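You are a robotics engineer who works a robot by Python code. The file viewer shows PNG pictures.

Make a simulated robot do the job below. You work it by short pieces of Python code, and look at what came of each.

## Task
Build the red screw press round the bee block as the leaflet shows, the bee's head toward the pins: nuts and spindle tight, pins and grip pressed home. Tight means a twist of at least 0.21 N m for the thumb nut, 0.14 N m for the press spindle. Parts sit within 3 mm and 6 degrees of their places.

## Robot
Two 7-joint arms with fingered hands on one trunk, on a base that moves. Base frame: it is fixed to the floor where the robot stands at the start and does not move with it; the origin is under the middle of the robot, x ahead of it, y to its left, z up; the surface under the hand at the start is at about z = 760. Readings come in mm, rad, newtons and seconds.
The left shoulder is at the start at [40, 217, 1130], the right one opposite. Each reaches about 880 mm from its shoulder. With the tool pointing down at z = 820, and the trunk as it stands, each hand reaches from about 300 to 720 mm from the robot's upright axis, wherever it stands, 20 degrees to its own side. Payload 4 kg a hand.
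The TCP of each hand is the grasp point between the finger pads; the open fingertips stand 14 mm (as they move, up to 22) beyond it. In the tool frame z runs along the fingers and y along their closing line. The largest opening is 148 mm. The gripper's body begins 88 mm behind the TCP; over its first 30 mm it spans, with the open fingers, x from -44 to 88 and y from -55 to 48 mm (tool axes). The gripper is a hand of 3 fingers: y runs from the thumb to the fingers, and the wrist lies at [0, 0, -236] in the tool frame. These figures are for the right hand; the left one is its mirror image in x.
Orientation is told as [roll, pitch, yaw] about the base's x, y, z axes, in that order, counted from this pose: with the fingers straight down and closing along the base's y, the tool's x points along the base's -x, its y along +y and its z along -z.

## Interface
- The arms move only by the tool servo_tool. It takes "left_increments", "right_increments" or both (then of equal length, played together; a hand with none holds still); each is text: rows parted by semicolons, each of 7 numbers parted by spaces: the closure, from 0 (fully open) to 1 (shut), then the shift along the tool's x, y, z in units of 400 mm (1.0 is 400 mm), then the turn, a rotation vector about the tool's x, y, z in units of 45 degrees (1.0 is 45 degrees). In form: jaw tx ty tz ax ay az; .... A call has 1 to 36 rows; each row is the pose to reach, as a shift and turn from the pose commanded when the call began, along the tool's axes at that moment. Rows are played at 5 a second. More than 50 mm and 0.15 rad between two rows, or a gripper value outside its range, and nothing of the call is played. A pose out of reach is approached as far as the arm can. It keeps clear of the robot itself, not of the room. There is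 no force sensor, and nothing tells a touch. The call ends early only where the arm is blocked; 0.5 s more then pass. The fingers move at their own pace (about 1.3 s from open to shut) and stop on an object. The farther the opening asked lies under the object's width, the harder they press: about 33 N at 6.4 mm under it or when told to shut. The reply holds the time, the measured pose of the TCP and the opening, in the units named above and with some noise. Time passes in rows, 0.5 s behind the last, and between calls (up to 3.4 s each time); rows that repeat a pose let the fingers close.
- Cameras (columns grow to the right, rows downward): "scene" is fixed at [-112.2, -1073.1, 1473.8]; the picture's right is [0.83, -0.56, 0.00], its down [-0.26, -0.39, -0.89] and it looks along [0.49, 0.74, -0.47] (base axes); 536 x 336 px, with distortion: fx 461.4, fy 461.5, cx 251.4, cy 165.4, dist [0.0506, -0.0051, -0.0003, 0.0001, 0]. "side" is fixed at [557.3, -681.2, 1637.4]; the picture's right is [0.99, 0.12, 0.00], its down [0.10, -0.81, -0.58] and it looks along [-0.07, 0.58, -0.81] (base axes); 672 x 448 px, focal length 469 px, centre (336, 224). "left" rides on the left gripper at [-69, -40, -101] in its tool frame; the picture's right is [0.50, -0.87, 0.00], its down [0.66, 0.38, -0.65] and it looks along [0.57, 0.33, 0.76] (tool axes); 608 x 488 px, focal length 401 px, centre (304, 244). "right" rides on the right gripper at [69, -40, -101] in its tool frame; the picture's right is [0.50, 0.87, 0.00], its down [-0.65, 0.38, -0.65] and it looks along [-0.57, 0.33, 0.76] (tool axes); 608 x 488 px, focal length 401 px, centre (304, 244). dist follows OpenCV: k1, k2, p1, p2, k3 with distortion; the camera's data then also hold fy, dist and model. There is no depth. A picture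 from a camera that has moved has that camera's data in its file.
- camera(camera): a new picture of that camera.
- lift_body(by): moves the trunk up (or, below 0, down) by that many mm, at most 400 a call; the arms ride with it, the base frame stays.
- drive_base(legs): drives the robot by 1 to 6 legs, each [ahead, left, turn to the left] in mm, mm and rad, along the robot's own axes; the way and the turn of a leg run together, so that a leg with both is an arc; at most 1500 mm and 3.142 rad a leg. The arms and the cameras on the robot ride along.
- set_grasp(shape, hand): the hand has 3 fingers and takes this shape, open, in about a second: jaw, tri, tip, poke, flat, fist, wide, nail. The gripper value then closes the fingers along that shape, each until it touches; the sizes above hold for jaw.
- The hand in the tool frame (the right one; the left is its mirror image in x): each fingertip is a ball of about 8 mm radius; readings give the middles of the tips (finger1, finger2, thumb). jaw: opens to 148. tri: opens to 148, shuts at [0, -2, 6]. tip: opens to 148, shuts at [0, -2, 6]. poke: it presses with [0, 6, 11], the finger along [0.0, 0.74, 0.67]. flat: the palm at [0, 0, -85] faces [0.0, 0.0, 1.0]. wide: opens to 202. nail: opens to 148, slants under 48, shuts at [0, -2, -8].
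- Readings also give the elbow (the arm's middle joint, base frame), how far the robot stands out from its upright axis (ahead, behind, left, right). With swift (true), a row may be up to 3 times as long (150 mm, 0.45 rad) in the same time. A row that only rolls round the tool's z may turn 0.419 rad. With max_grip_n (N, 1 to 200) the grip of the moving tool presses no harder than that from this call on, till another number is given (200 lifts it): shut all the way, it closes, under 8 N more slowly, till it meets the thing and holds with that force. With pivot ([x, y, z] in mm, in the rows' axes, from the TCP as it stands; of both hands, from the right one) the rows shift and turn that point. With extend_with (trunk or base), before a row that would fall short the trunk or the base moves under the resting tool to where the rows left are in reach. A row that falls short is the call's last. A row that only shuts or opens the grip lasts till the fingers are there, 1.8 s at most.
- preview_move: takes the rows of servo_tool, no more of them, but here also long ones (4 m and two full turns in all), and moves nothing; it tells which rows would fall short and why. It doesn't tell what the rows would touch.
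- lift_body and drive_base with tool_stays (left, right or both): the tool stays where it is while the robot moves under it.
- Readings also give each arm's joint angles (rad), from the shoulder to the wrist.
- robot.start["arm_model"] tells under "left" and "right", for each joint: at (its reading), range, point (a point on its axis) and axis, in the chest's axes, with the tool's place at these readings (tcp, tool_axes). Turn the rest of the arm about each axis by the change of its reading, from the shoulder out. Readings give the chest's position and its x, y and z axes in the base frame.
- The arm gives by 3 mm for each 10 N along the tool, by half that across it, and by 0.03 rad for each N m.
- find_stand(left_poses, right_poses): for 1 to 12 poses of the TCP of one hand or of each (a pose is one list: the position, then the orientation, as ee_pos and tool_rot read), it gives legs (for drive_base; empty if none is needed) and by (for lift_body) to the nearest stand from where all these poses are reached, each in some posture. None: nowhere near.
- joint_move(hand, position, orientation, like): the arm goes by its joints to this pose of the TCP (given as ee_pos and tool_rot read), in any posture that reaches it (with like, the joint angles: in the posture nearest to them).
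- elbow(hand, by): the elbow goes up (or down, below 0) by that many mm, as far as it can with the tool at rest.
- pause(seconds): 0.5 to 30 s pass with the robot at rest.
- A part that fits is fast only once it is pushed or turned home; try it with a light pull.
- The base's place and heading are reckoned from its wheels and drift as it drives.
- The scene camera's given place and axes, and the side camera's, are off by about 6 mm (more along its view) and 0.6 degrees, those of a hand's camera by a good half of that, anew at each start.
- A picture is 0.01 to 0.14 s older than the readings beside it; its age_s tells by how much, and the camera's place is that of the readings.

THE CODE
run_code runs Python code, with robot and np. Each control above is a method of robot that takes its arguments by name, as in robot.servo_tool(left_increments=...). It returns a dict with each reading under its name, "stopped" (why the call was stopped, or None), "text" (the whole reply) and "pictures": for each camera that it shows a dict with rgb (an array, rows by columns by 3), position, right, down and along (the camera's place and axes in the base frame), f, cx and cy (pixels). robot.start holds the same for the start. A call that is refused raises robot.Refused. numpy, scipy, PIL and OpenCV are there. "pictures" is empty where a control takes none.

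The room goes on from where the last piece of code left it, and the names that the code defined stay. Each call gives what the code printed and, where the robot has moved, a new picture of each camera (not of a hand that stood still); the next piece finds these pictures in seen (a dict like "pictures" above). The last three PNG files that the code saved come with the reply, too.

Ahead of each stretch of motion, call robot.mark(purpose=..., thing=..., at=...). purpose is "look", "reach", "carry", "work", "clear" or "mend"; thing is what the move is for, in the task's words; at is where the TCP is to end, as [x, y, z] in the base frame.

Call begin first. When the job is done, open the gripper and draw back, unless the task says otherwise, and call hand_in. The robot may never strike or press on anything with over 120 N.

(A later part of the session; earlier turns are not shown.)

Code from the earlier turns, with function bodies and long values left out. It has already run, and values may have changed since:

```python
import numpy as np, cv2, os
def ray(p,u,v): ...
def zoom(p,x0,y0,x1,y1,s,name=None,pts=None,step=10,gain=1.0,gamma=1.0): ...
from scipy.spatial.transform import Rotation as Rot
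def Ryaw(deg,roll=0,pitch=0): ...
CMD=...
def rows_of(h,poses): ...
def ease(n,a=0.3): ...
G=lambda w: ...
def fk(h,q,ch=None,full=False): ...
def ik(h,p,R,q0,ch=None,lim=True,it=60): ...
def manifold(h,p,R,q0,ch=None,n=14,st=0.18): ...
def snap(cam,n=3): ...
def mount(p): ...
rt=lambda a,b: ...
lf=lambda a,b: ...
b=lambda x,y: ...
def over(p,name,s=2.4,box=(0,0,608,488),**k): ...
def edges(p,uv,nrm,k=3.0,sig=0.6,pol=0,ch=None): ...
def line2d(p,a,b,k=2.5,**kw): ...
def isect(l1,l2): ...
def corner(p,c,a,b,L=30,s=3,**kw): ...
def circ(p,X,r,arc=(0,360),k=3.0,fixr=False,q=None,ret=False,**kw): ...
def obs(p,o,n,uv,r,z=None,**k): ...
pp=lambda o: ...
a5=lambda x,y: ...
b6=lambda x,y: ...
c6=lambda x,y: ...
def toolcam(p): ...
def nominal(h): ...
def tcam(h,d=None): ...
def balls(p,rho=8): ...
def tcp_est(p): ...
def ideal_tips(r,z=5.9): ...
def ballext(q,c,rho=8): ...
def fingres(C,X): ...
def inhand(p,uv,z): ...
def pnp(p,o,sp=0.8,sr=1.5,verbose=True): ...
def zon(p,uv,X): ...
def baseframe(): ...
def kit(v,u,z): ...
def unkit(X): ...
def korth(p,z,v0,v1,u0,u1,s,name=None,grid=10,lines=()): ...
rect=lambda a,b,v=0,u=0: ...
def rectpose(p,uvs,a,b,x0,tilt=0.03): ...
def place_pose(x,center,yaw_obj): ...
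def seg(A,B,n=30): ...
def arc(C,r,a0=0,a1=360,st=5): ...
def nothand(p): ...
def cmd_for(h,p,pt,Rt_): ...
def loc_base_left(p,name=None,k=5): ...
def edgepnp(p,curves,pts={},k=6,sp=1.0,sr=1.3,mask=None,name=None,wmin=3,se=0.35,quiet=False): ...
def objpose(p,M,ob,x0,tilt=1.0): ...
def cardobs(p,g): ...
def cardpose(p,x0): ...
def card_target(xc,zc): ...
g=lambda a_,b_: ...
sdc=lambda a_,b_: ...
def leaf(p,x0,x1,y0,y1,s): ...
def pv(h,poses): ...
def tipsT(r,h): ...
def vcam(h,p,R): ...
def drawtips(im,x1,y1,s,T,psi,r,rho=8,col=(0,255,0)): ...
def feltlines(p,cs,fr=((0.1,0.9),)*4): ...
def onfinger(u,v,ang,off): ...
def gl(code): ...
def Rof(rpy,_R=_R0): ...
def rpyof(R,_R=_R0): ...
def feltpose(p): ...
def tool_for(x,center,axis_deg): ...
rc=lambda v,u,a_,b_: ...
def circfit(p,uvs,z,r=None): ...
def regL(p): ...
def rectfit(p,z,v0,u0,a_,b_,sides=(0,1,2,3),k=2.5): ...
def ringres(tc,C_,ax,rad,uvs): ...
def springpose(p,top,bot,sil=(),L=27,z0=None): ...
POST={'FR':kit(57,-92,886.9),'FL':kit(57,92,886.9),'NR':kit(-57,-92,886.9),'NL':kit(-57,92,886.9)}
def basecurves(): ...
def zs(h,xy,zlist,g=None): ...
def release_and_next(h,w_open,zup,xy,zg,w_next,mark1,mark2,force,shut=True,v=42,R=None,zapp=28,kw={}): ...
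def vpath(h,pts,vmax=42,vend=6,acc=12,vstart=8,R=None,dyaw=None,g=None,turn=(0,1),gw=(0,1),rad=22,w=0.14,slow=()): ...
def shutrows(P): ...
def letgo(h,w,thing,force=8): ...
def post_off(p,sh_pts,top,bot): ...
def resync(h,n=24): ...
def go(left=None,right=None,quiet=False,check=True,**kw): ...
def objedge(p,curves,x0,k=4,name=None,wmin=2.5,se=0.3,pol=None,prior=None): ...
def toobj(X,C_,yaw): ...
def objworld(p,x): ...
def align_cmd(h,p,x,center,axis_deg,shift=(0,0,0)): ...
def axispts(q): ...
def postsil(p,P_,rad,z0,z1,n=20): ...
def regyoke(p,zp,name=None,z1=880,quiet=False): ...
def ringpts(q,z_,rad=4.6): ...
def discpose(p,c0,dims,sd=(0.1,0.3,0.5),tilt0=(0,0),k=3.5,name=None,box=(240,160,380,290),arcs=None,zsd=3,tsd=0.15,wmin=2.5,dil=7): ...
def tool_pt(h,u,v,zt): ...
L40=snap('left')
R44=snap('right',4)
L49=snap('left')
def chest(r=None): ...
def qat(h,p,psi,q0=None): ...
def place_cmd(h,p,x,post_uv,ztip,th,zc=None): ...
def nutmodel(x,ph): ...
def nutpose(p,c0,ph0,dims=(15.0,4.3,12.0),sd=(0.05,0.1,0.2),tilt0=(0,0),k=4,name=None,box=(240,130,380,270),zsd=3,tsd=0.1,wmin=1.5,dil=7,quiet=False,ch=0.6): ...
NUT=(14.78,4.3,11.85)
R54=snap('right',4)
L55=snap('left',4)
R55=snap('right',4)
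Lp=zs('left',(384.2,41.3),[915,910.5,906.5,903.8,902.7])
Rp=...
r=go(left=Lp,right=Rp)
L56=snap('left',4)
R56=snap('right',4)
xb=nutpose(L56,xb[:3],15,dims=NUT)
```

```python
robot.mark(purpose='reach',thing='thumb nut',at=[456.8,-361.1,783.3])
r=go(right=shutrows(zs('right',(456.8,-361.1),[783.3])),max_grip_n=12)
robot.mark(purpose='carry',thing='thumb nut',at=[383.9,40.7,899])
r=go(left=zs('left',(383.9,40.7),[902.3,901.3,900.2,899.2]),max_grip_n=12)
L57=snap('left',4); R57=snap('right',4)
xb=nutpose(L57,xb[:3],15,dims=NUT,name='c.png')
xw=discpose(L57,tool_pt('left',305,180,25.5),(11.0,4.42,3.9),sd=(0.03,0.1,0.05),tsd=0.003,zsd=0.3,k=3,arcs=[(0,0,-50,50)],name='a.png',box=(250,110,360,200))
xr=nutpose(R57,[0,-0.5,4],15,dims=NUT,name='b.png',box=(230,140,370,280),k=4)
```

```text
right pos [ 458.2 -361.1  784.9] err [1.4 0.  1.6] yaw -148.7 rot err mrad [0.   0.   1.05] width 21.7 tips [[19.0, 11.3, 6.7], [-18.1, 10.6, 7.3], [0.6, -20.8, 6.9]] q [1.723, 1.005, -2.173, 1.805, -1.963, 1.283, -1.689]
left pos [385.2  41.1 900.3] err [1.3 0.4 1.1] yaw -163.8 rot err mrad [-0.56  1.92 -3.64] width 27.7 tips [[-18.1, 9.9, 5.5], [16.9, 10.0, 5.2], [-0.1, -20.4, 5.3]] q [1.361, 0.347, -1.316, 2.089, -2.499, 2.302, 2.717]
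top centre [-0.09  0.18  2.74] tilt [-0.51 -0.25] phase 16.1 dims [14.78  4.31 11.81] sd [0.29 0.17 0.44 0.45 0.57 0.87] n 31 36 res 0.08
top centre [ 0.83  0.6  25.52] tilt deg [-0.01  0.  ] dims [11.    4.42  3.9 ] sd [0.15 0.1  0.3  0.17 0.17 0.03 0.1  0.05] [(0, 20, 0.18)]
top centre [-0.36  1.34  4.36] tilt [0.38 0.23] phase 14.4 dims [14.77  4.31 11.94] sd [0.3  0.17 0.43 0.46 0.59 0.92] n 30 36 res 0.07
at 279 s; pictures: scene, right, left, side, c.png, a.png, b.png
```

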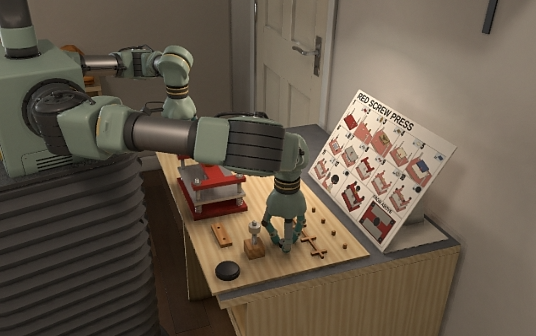

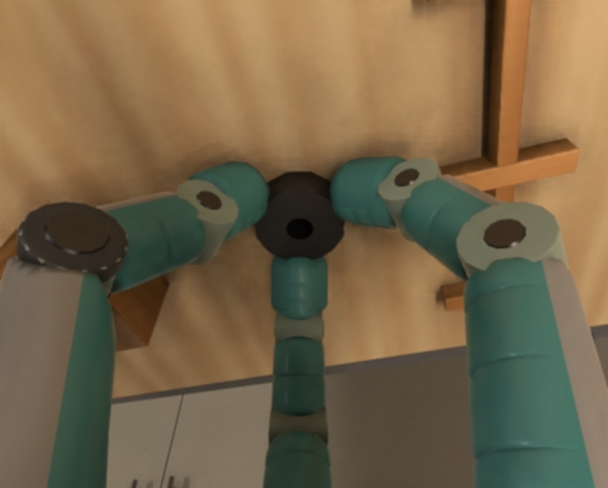

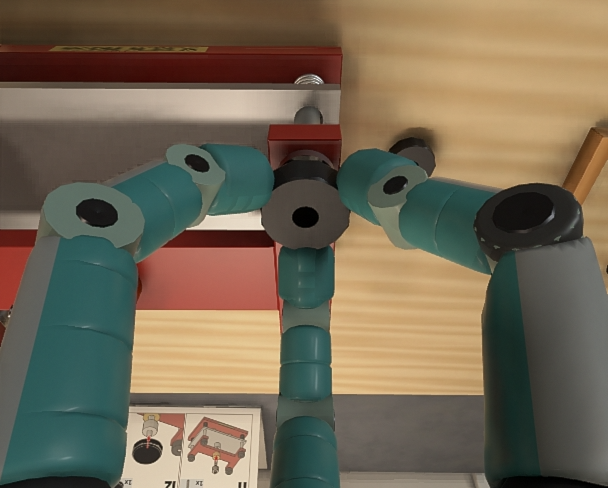

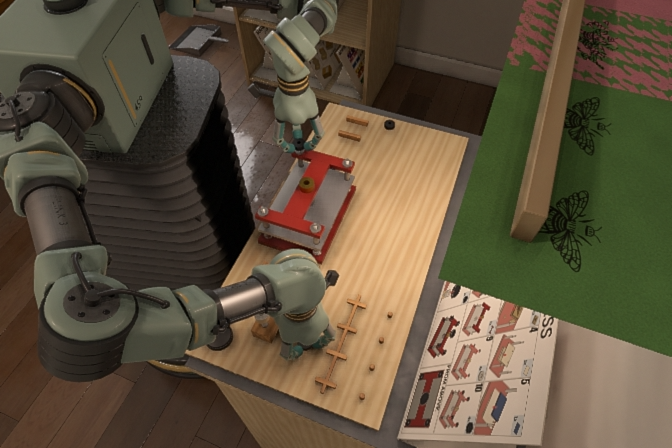

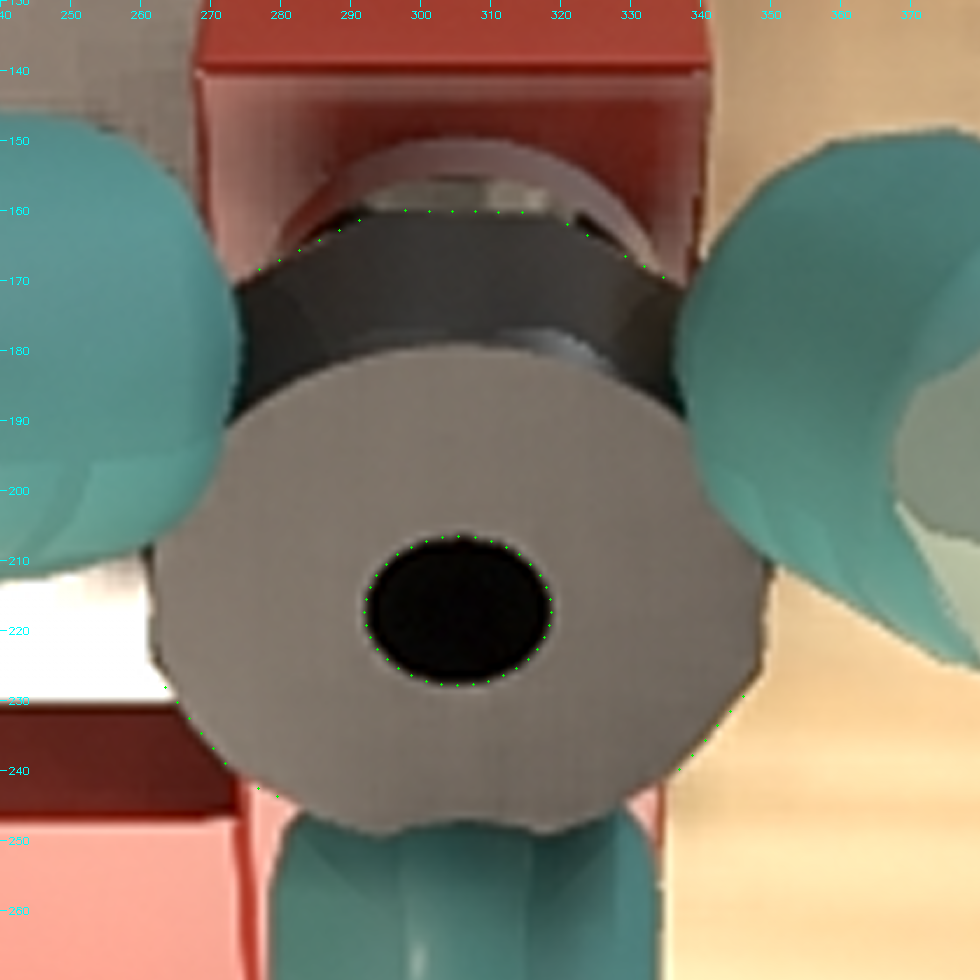

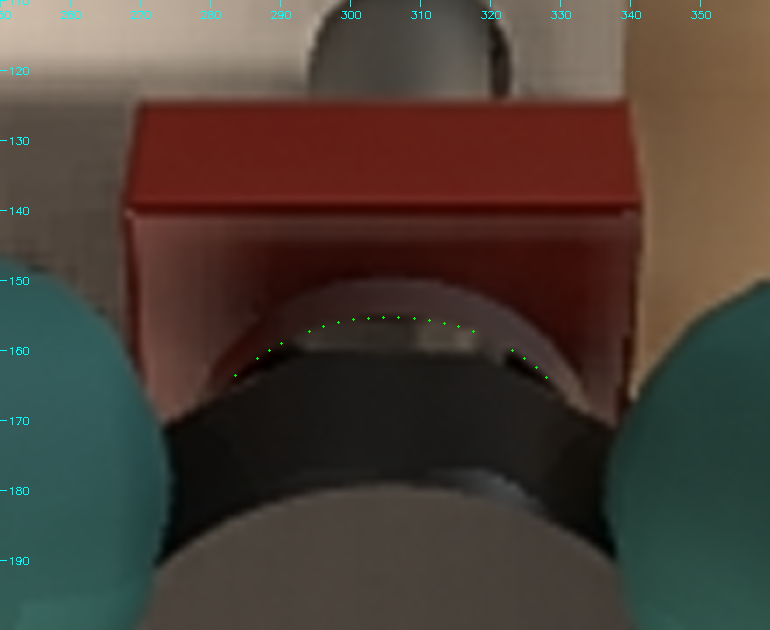

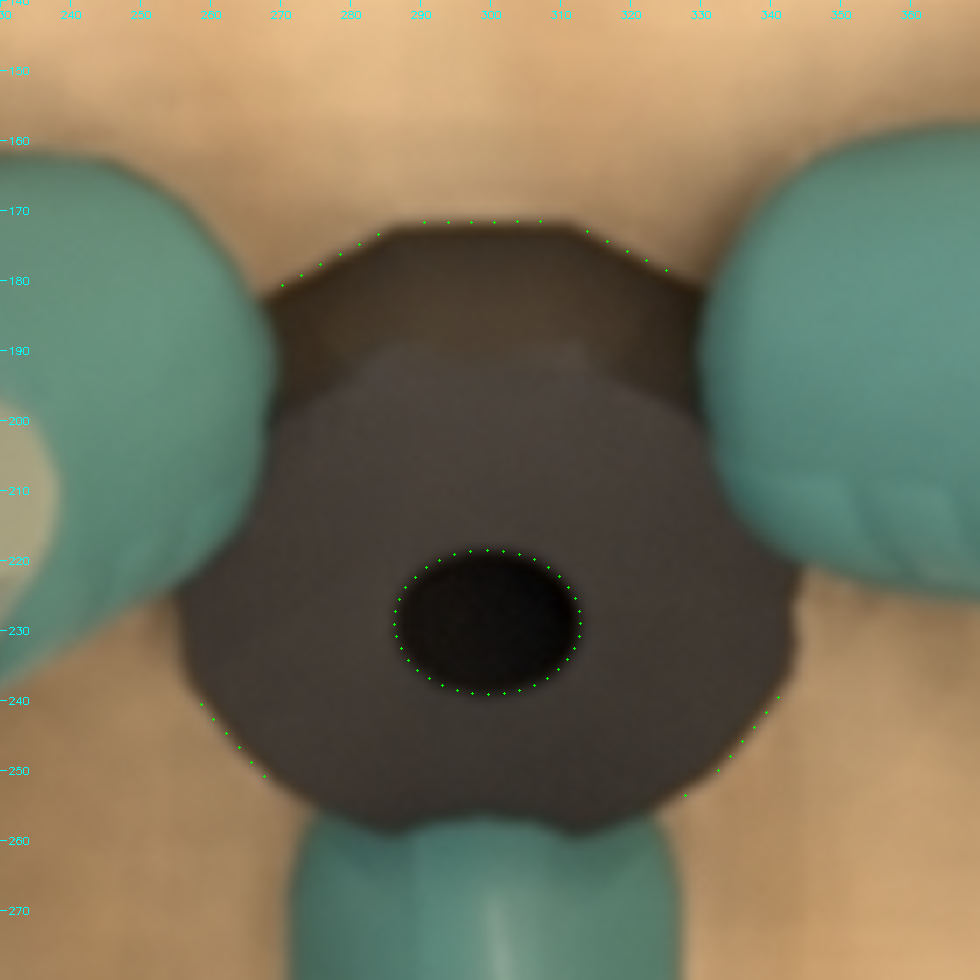

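```python
robot.mark(purpose='work',thing='thumb nut',at=[383.9,40.7,897])
r=go(left=zs('left',(384.0,40.7),[898.2,897.2]),right=zs('right',(456.8,-361.1),[789,797,806]))
L58=snap('left',4); R58=snap('right',4)
xb=nutpose(L58,xb[:3],15,dims=NUT,name='a.png',box=(240,110,380,260)); print(tcp_est(L58)[0],tcp_est(L57)[0])
xr=nutpose(R58,xr[:3],15,dims=NUT,name='b.png',box=(230,140,370,280),k=4)
```

```text
left pos [384.7  41.4 897.5] err [0.7 0.7 0.3] yaw -163.8 rot err mrad [-0.56  1.92 -3.64] width 27.8 tips [[-18.1, 9.9, 5.5], [16.9, 10.0, 5.2], [-0.1, -20.4, 5.3]] q [1.356, 0.351, -1.319, 2.093, -2.503, 2.299, 2.717]
right pos [ 456.7 -362.6  806.8] err [-0.1 -1.5  0.8] yaw -148.8 rot err mrad [-0.86 -0.52  0.05] width 24.5 tips [[18.5, 11.5, 5.9], [-17.0, 10.0, 4.8], [0.4, -18.5, 6.0]] q [1.773, 1.021, -2.171, 1.829, -1.955, 1.333, -1.712]
top centre [0.12 0.32 2.87] tilt [-0.42 -0.25] phase 16.6 dims [14.78  4.31 11.8 ] sd [0.29 0.17 0.44 0.47 0.57 1.  ] n 30 36 res 0.11
[385.57  41.41 898.64] [385.34  39.68 899.98]
top centre [-0.41  1.35  4.45] tilt [0.59 0.23] phase 14.5 dims [14.77  4.32 11.97] sd [0.3  0.17 0.43 0.43 0.52 0.87] n 33 36 res 0.1
at 280 s; pictures: scene, right, side, a.png, b.png
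```

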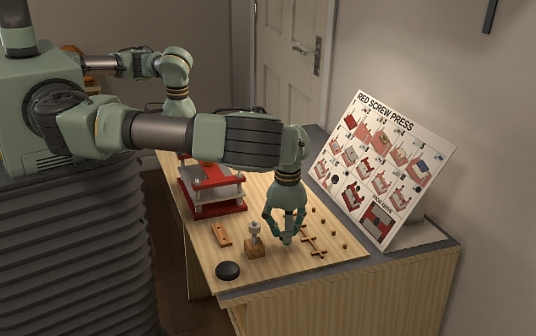

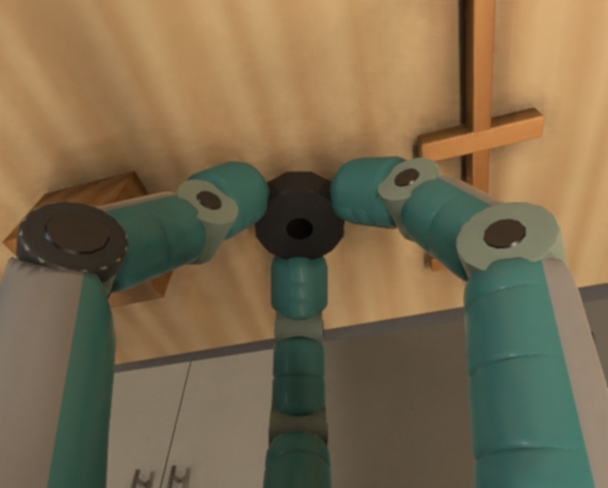

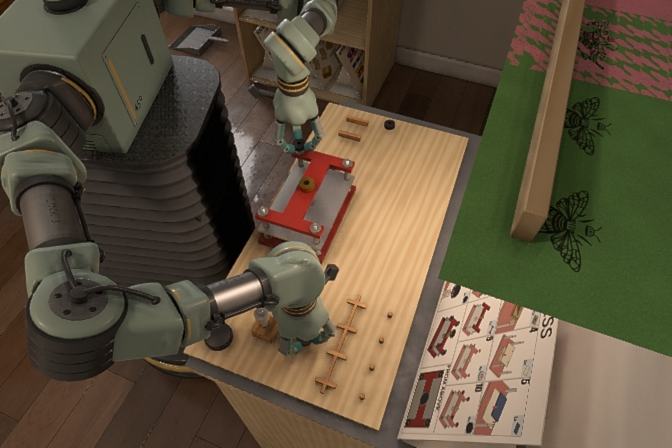

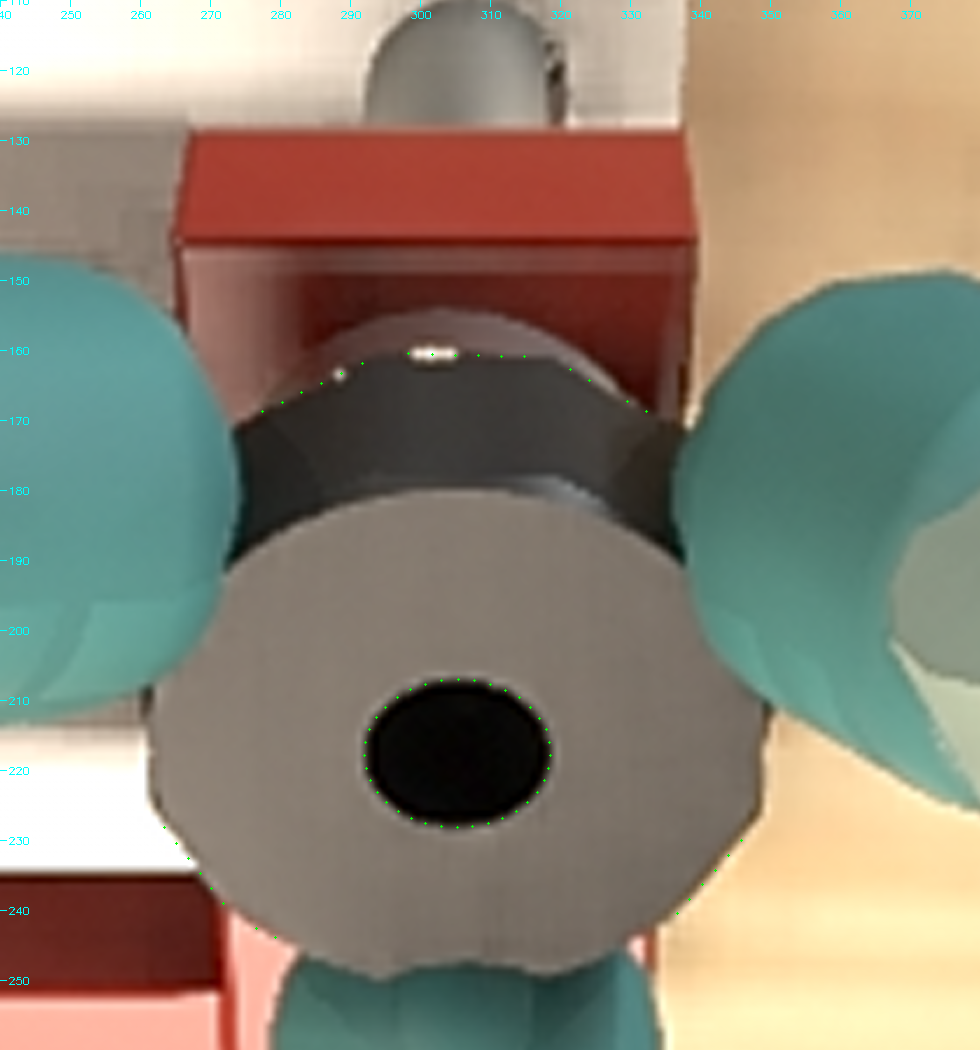

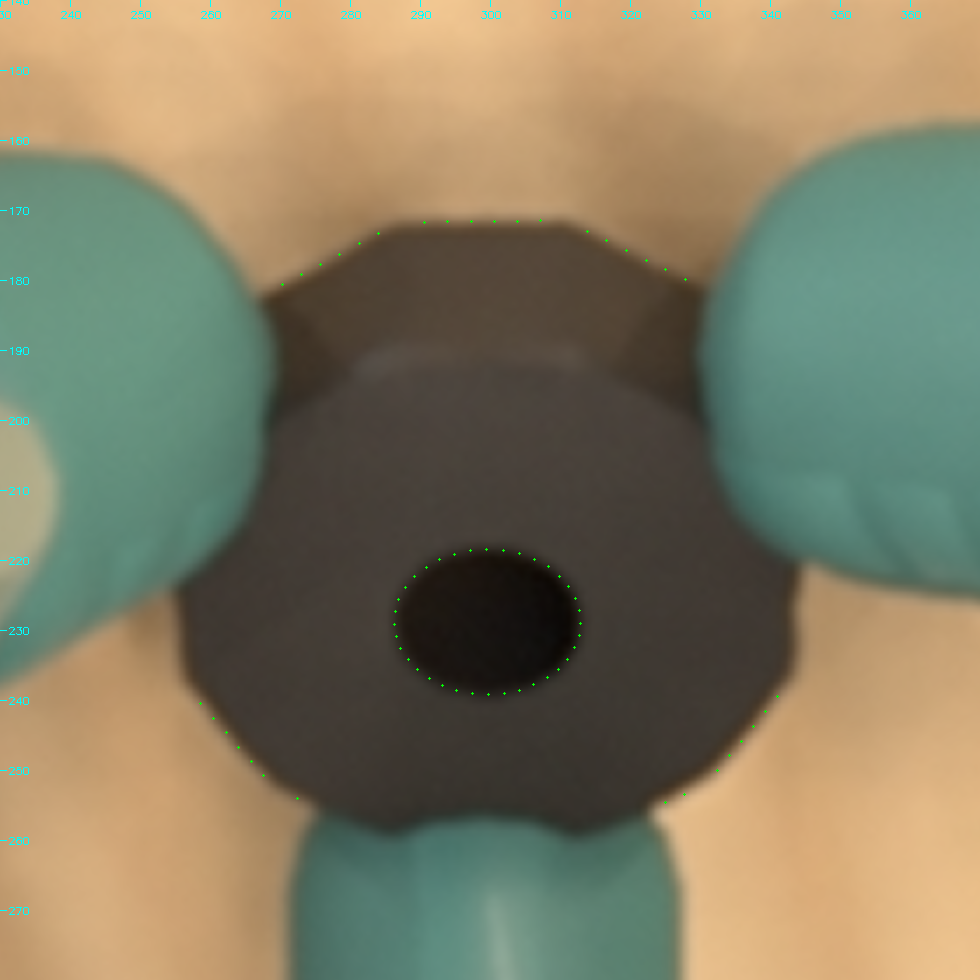

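```python
for z in (895.0,893.0,891.0):
    z0=CMD['left']['p'][2]
    r=go(left=zs('left',(384.0,40.8),[(z0+z)/2,z]))
    if r['left_ee_pos'][2]-z>1.9: break
L59=snap('left',4)
xb=nutpose(L59,xb[:3],15,dims=NUT,name='a.png',box=(240,110,380,260))
```

```text
left pos [384.5  41.9 895.1] err [0.5 1.1 0.1] yaw -163.8 rot err mrad [-0.56  1.92 -3.64] width 27.8 tips [[-18.1, 9.9, 5.5], [16.9, 10.0, 5.2], [-0.1, -20.4, 5.3]] q [1.353, 0.349, -1.323, 2.091, -2.506, 2.295, 2.717]
left pos [384.4  42.  894.7] err [0.4 1.2 1.7] yaw -163.8 rot err mrad [-0.56  1.92 -3.64] width 27.2 tips [[-17.0, 10.4, 5.3], [16.9, 10.0, 5.2], [-0.1, -20.4, 5.3]] q [1.351, 0.351, -1.323, 2.091, -2.508, 2.293, 2.719]
left pos [384.7  42.5 893.1] err [0.7 1.7 2.1] yaw -163.8 rot err mrad [-1.52  1.64 -3.64] width 28.1 tips [[-17.0, 10.4, 5.3], [17.4, 9.1, 4.9], [-0.1, -20.4, 5.3]] q [1.351, 0.351, -1.325, 2.089, -2.508, 2.292, 2.719]
top centre [-0.46 -0.04  1.48] tilt [-0.45 -0.63] phase 17.1 dims [14.77  4.32 12.  ] sd [0.3  0.17 0.44 0.48 0.59 1.23] n 27 36 res 0.18
at 283 s; pictures: scene, left, side, a.png
```

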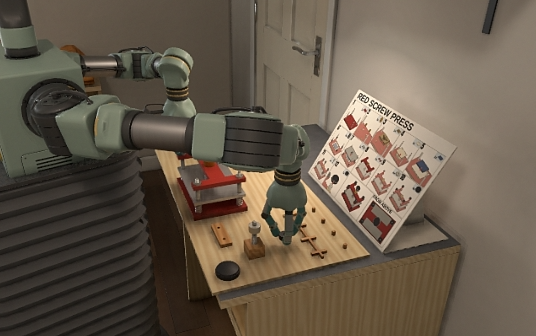

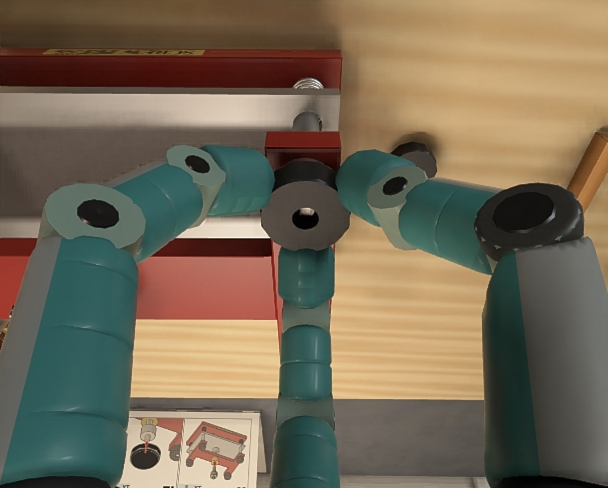

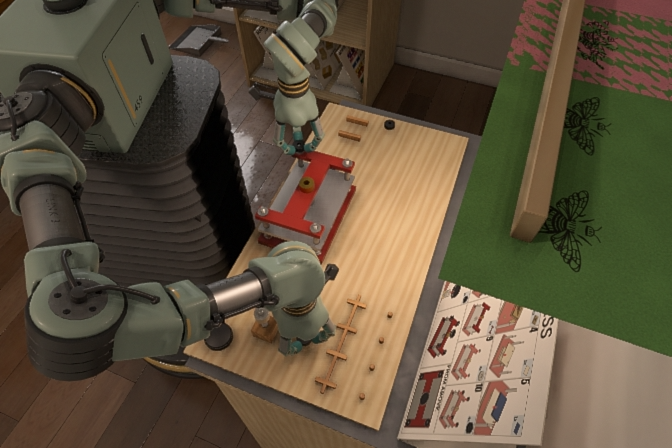

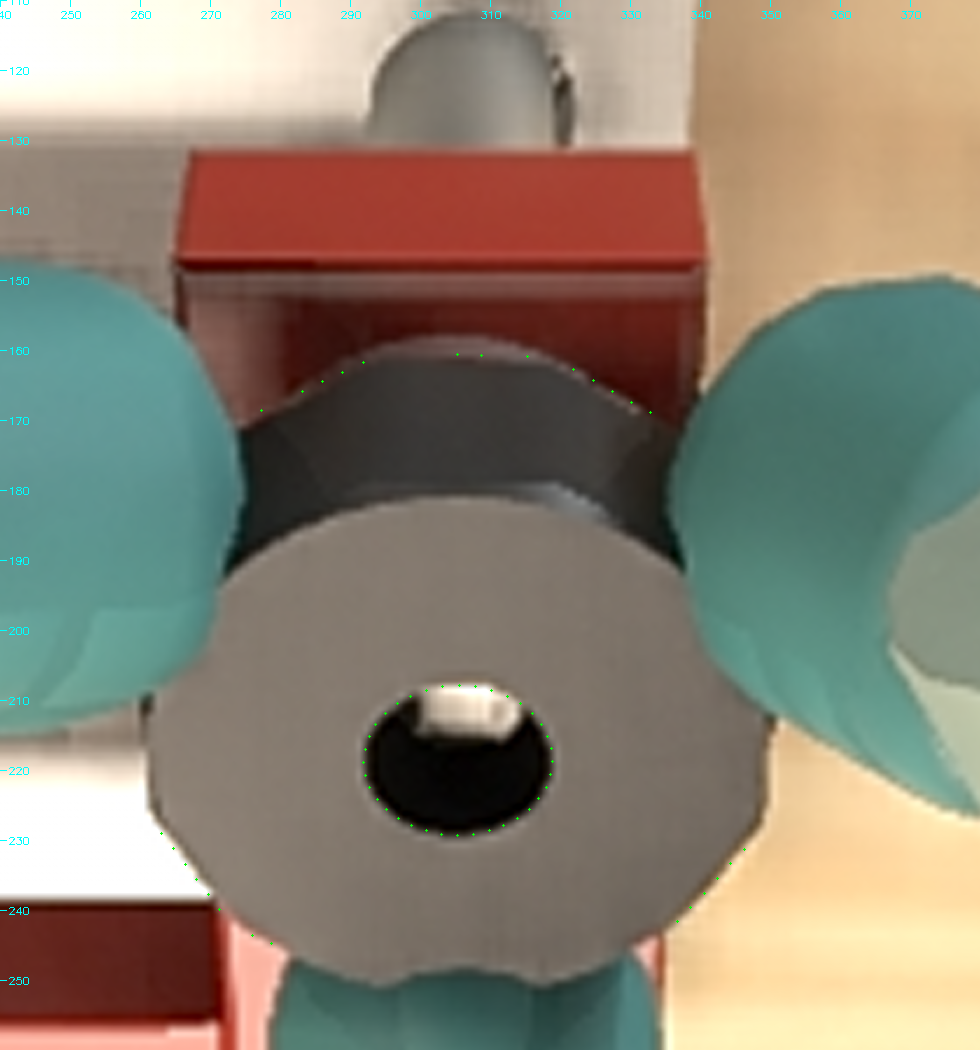

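```python
def rollrows(h,deg,g=None,step=23.5,z=None,ramp=(0.45,0.8),xy=None):
    c=CMD[h]; n=1
    while True:
        wv=np.ones(n)
        for i,a in enumerate(ramp):
            if 2*i+2<=n: wv[i]=a; wv[n-1-i]=a
        if abs(deg)*wv.max()/wv.sum()<=step: break
        n+=1
    S=np.cumsum(wv)/wv.sum(); p1=np.array([*(c['p'][:2] if xy is None else xy),c['p'][2] if z is None else z])
    return [(c['p']+(p1-c['p'])*s,Rot.from_euler('z',np.radians(deg*s)).as_matrix()@c['R'],c['g'] if g is None else g) for s in S]
Lp=rollrows('left',-330); print(len(Lp)); pv('left',Lp)
robot.mark(purpose='work',thing='thumb nut',at=[384,40.8,891])
r=go(left=Lp)
print(r['text'][:500])
L60=snap('left',4)
xb=nutpose(L60,xb[:3],16,dims=NUT,name='a.png',box=(240,110,380,260))
```

```text
16
every row is in reach
left fingertips at the last pose, as now bent (base frame): [[380.0, 22.0, 886.0], [403.0, 47.0, 886.0], [370.0, 55.0, 886.0]]

left pos [384.9  41.2 892.4] err [0.9 0.4 1.4] yaw -133.7 rot err mrad [ 3.42  5.03 -1.24] width 26.6 tips [[-17.3, 11.1, 4.9], [16.4, 10.2, 4.8], [0.0, -18.9, 5.0]] q [1.911, 0.302, -1.988, 2.087, -1.806, 1.358, -2.604]
clock: 286.6
left_ee_pos: [384.9, 41.2, 892.4]
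left_tool_rot: [-0.006, -0.001, -2.333]
left_grip_width: 26.6
left_shape: tri
left_fingertips: [[-17.3, 11.1, 4.9], [16.4, 10.2, 4.8], [0.0, -18.9, 5.0]]
left_joint angles: [1.911, 0.302, -1.988, 2.087, -1.806, 1.358, -2.604]
left_elbow: [381.9, 299.4, 1243.2]
right_ee_pos: [456.6, -362.5, 807.0]
right_tool_rot: [0.001, 0.0, -2.597]
right_grip_width: 25.4
right_shape: tri
right_fingertips: [[17.6, 9.1, 4.7], [-15.4, 9.5, 4.6], [0.7, -19.2, 5.2]]
rig
top centre [0.38 0.42 2.24] tilt [-0.99  0.94] phase 14.4 dims [14.77  4.35 11.9 ] sd [0.29 0.17 0.43 0.49 0.61 0.97] n 28 34 res 0.1
at 287 s; pictures: scene, left, side, a.png
```

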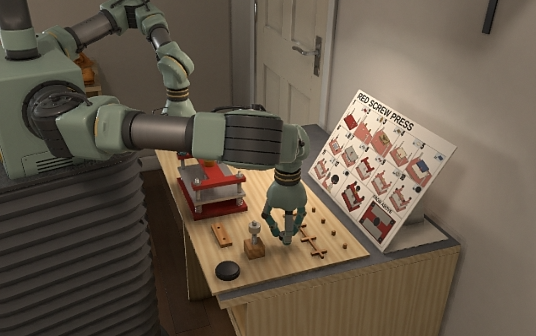

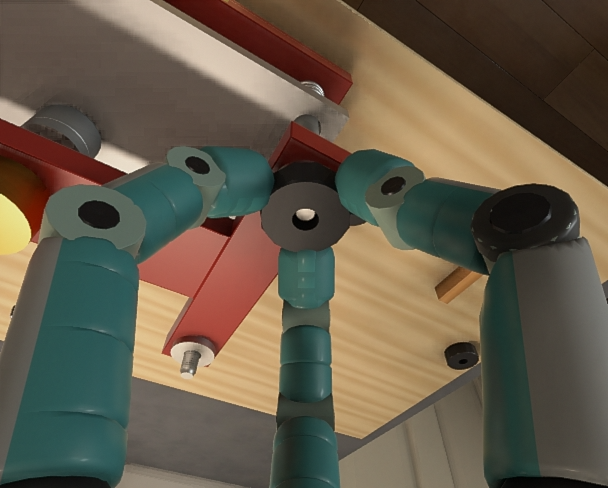

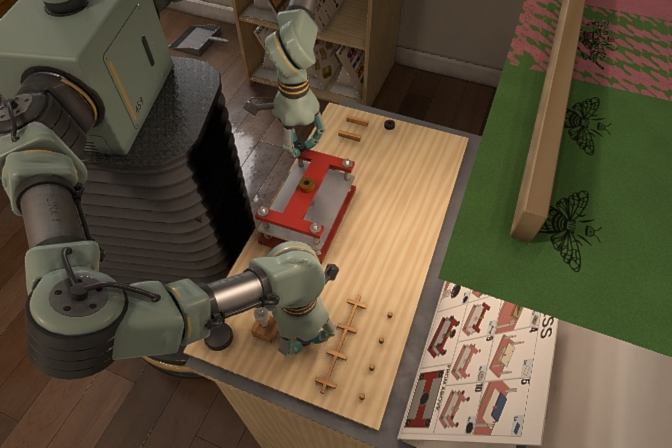

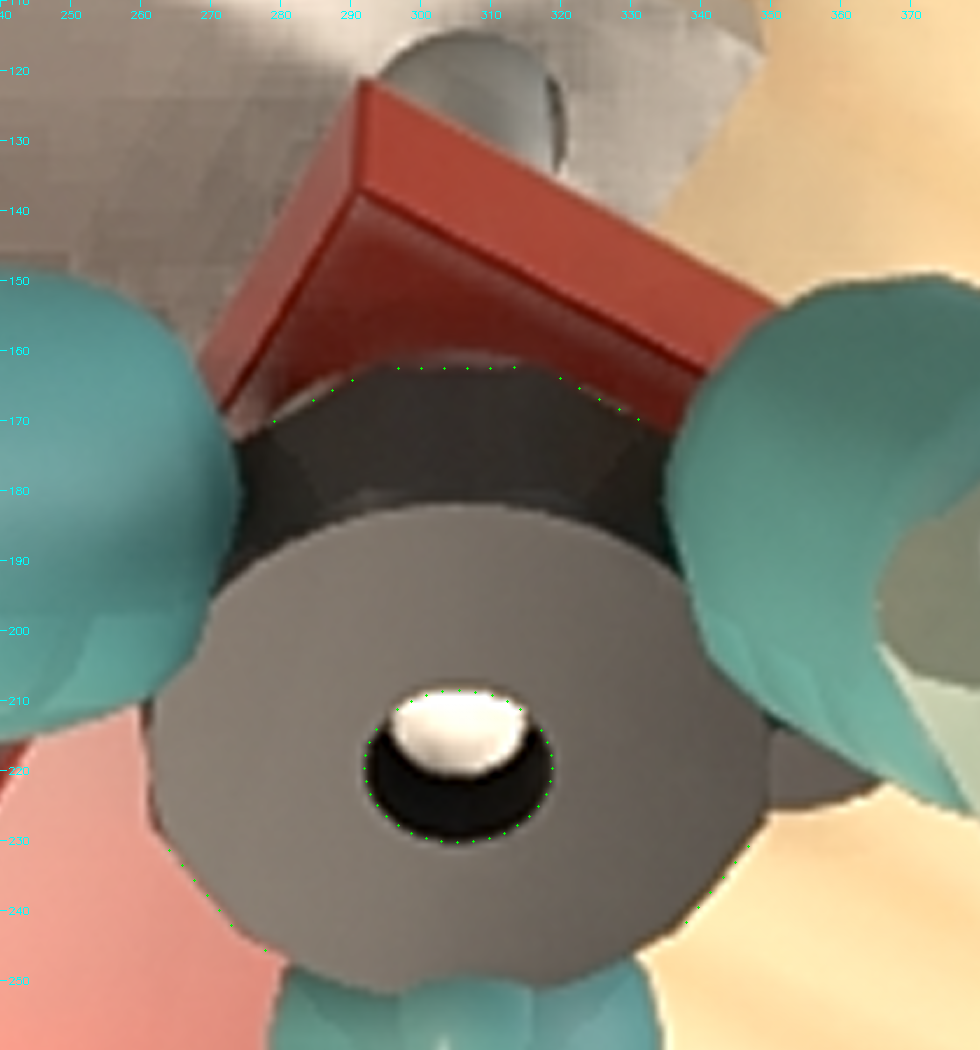

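```python
def stroke(h,deg=330,back=None,z=None,xy=None,w=41):
    """open, wind back, shut, turn clockwise"""
    c0=dict(CMD[h]); back=deg if back is None else back
    p1=np.array([*(c0['p'][:2] if xy is None else xy),c0['p'][2] if z is None else z])
    A=[(p1,c0['R'],G(w))]; CMD[h]=dict(p=p1,R=c0['R'],g=G(w)); B=rollrows(h,back)
    CMD[h]=dict(p=p1,R=B[-1][1],g=1.0); C=[(p1,B[-1][1],1.0)]; D=rollrows(h,-deg); CMD[h]=c0
    return A,B,C,D
A,B,C,D=stroke('left')
robot.mark(purpose='work',thing='thumb nut',at=[384,40.8,891])
r=go(left=A,quiet=True); print(r['left_ee_pos'],r['left_tool_rot'],r['left_grip_width'])
L61=snap('left',4)
off=Ryaw(285)@np.array([-0.3,1.3,0]); tgt=POST['FR'][:2]-off[:2]-[0.3,-1.8]; print(tgt)
Rp=vpath('right',[[456.8,-361.1,860],[*(tgt+[2,-75]),930],[*tgt,930],[*tgt,918]],vmax=26,vstart=10,vend=4,acc=8,dyaw=285-211.2,turn=(0.1,0.9),rad=24); print(len(Rp))
r=go(left=B,right=Rp)
L62=snap('left',4); R62=snap('right',4)
x1=nutpose(L61,xb[:3],15,dims=NUT,name='a.png',box=(240,130,380,270))
x2=nutpose(L62,xb[:3],15,dims=NUT,name='b.png',box=(240,130,380,270))
zoom(R62,230,100,370,270,6,'c.png',step=10,gain=1.3)
```

```text
[383.8, 40.7, 891.6] [-0.005, -0.002, -2.335] 42.3
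[ 449.26 -164.54]
13
left pos [385.7  42.  891.9] err [1.7 1.2 0.9] yaw -164.0 rot err mrad [ 0.25  6.32 -6.65] width 41.9 tips [[-23.7, 15.0, 4.6], [24.1, 14.2, 6.1], [0.3, -29.3, 5.9]] q [1.356, 0.351, -1.33, 2.086, -2.496, 2.281, 2.723]
right pos [ 450.1 -164.   917.5] err [ 0.84  0.54 -0.5 ] yaw -75.0 rot err mrad [ 4.64 -1.86 -0.01] width 25.5 tips [[18.4, 9.0, 4.5], [-16.4, 9.7, 4.3], [0.7, -19.2, 5.2]] q [1.991, 0.609, -2.079, 1.99, -1.759, 1.424, -2.557]
top centre [0.46 0.13 0.04] tilt [-0.32  0.01] phase 14.9 dims [14.79  4.35 11.74] sd [0.27 0.15 0.39 0.35 0.37 0.8 ] n 49 34 res 0.15
top centre [-1.05  0.48 -0.04] tilt [-0.52  0.54] phase 14.6 dims [14.77  4.34 12.11] sd [0.26 0.15 0.38 0.33 0.38 0.77] n 49 34 res 0.15
at 292 s; pictures: scene, right, left, side, a.png, b.png, c.png
```

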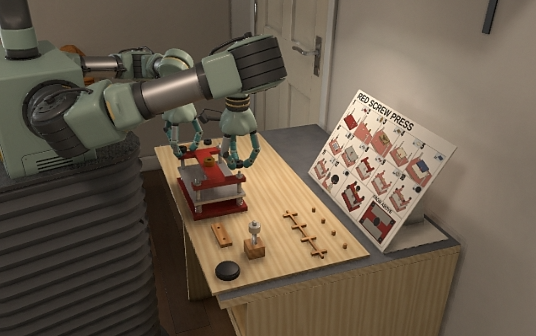

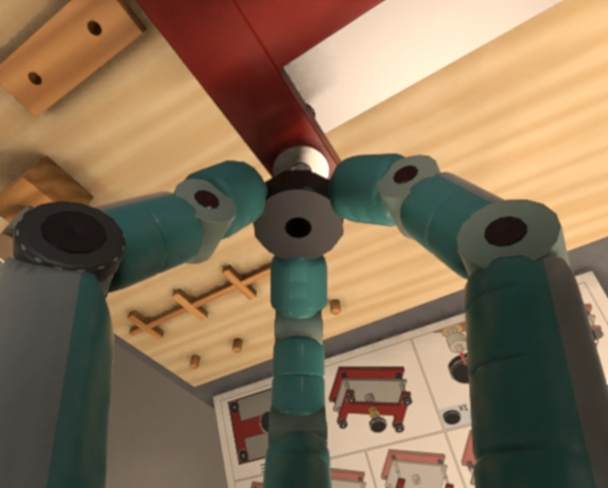

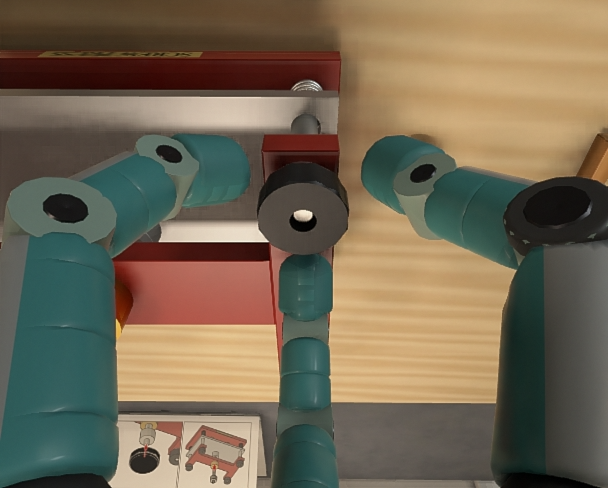

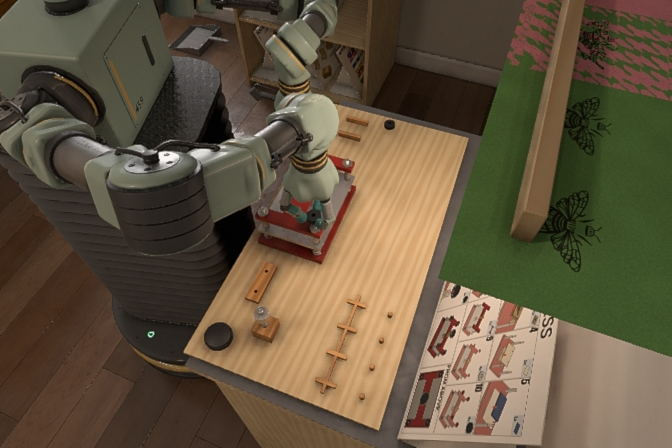

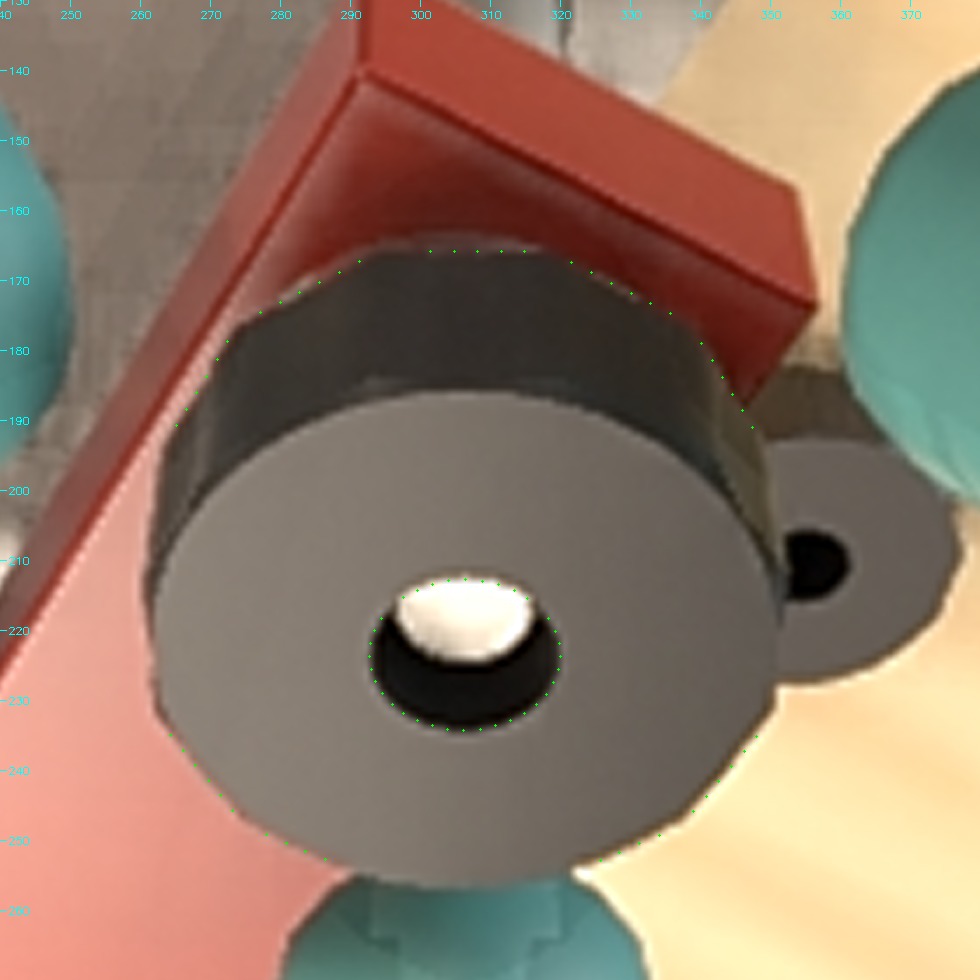

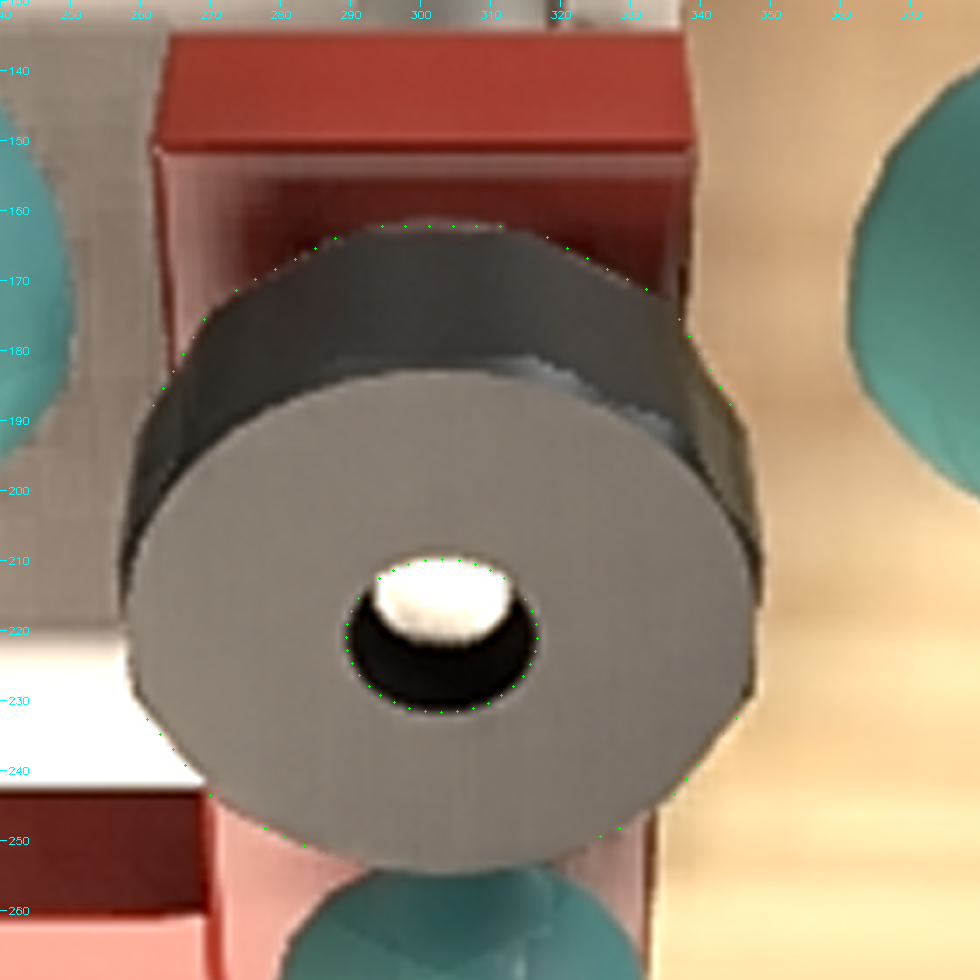

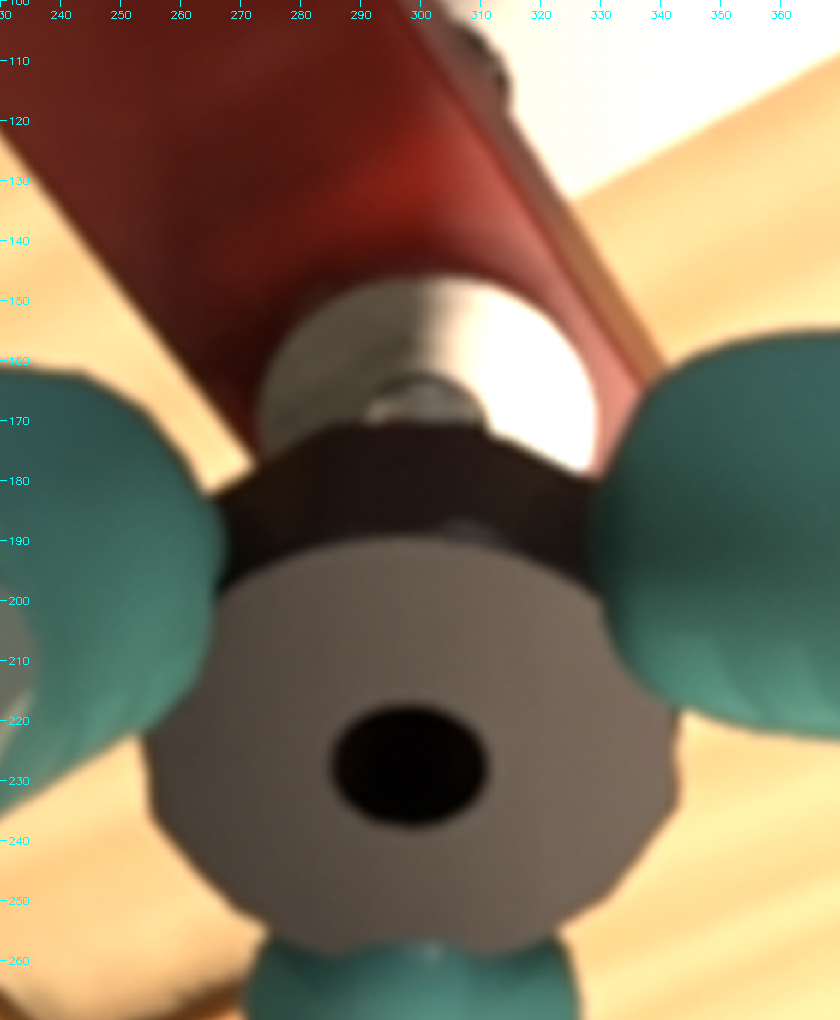

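```python
xr=nutpose(R62,xr[:3],15,dims=NUT,name='b.png',box=(230,140,370,280),k=4)
xw=discpose(R62,tool_pt('right',301,171,42),(11.0,4.42,3.9),sd=(0.1,0.1,0.05),tsd=0.003,zsd=0.5,k=3,arcs=[(0,0,-95,95)],name='a.png',box=(255,125,345,195))
WOFF={'NL':np.array([-0.42,0.25]),'FL':np.array([-0.25,0.05]),'FR':np.array([-0.4,0.1]),'NR':np.array([0.35,0.25])}
def nut_err(p,xn,xw,k):
    R_=p['cmd']['R']; b=xn[:3]+Rot.from_rotvec([xn[3],xn[4],0]).apply([0,0,11.9])
    return (R_@xw[:3])[:2]+WOFF[k]-(R_@b)[:2]
print(nut_err(R62,xr,xw,'FR'))
try:
    pv('left',rollrows('left',-330,z=CMD['left']['p'][2]-1.3))
    print(robot.preview_move(left_increments=rows_of('left',rollrows('left',-330,z=CMD['left']['p'][2]-1.3))).keys())
except Exception as e: print(e)
```

```text
top centre [-0.14  0.69  4.34] tilt [-0.52  0.76] phase 12.4 dims [14.79  4.2  11.86] sd [0.3  0.17 0.43 0.44 0.51 0.87] n 33 36 res 0.08
top centre [-0.96  1.98 41.83] tilt deg [ 0.01 -0.  ] dims [11.08  4.42  3.9 ] sd [0.24 0.14 0.47 0.17 0.17 0.06 0.1  0.05] [(0, 47, 0.08)]
[ 1.   -0.54]
every row is in reach
left fingertips at the last pose, as now bent (base frame): [[379.0, 14.0, 885.0], [412.0, 50.0, 884.0], [364.0, 61.0, 884.0]]

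dict_keys(['stopped', 'text', 'every row is in reach', 'left fingertips at the last pose, as now bent (base frame)', 'pictures'])
at 292 s; pictures: scene, side, b.png, a.png
```

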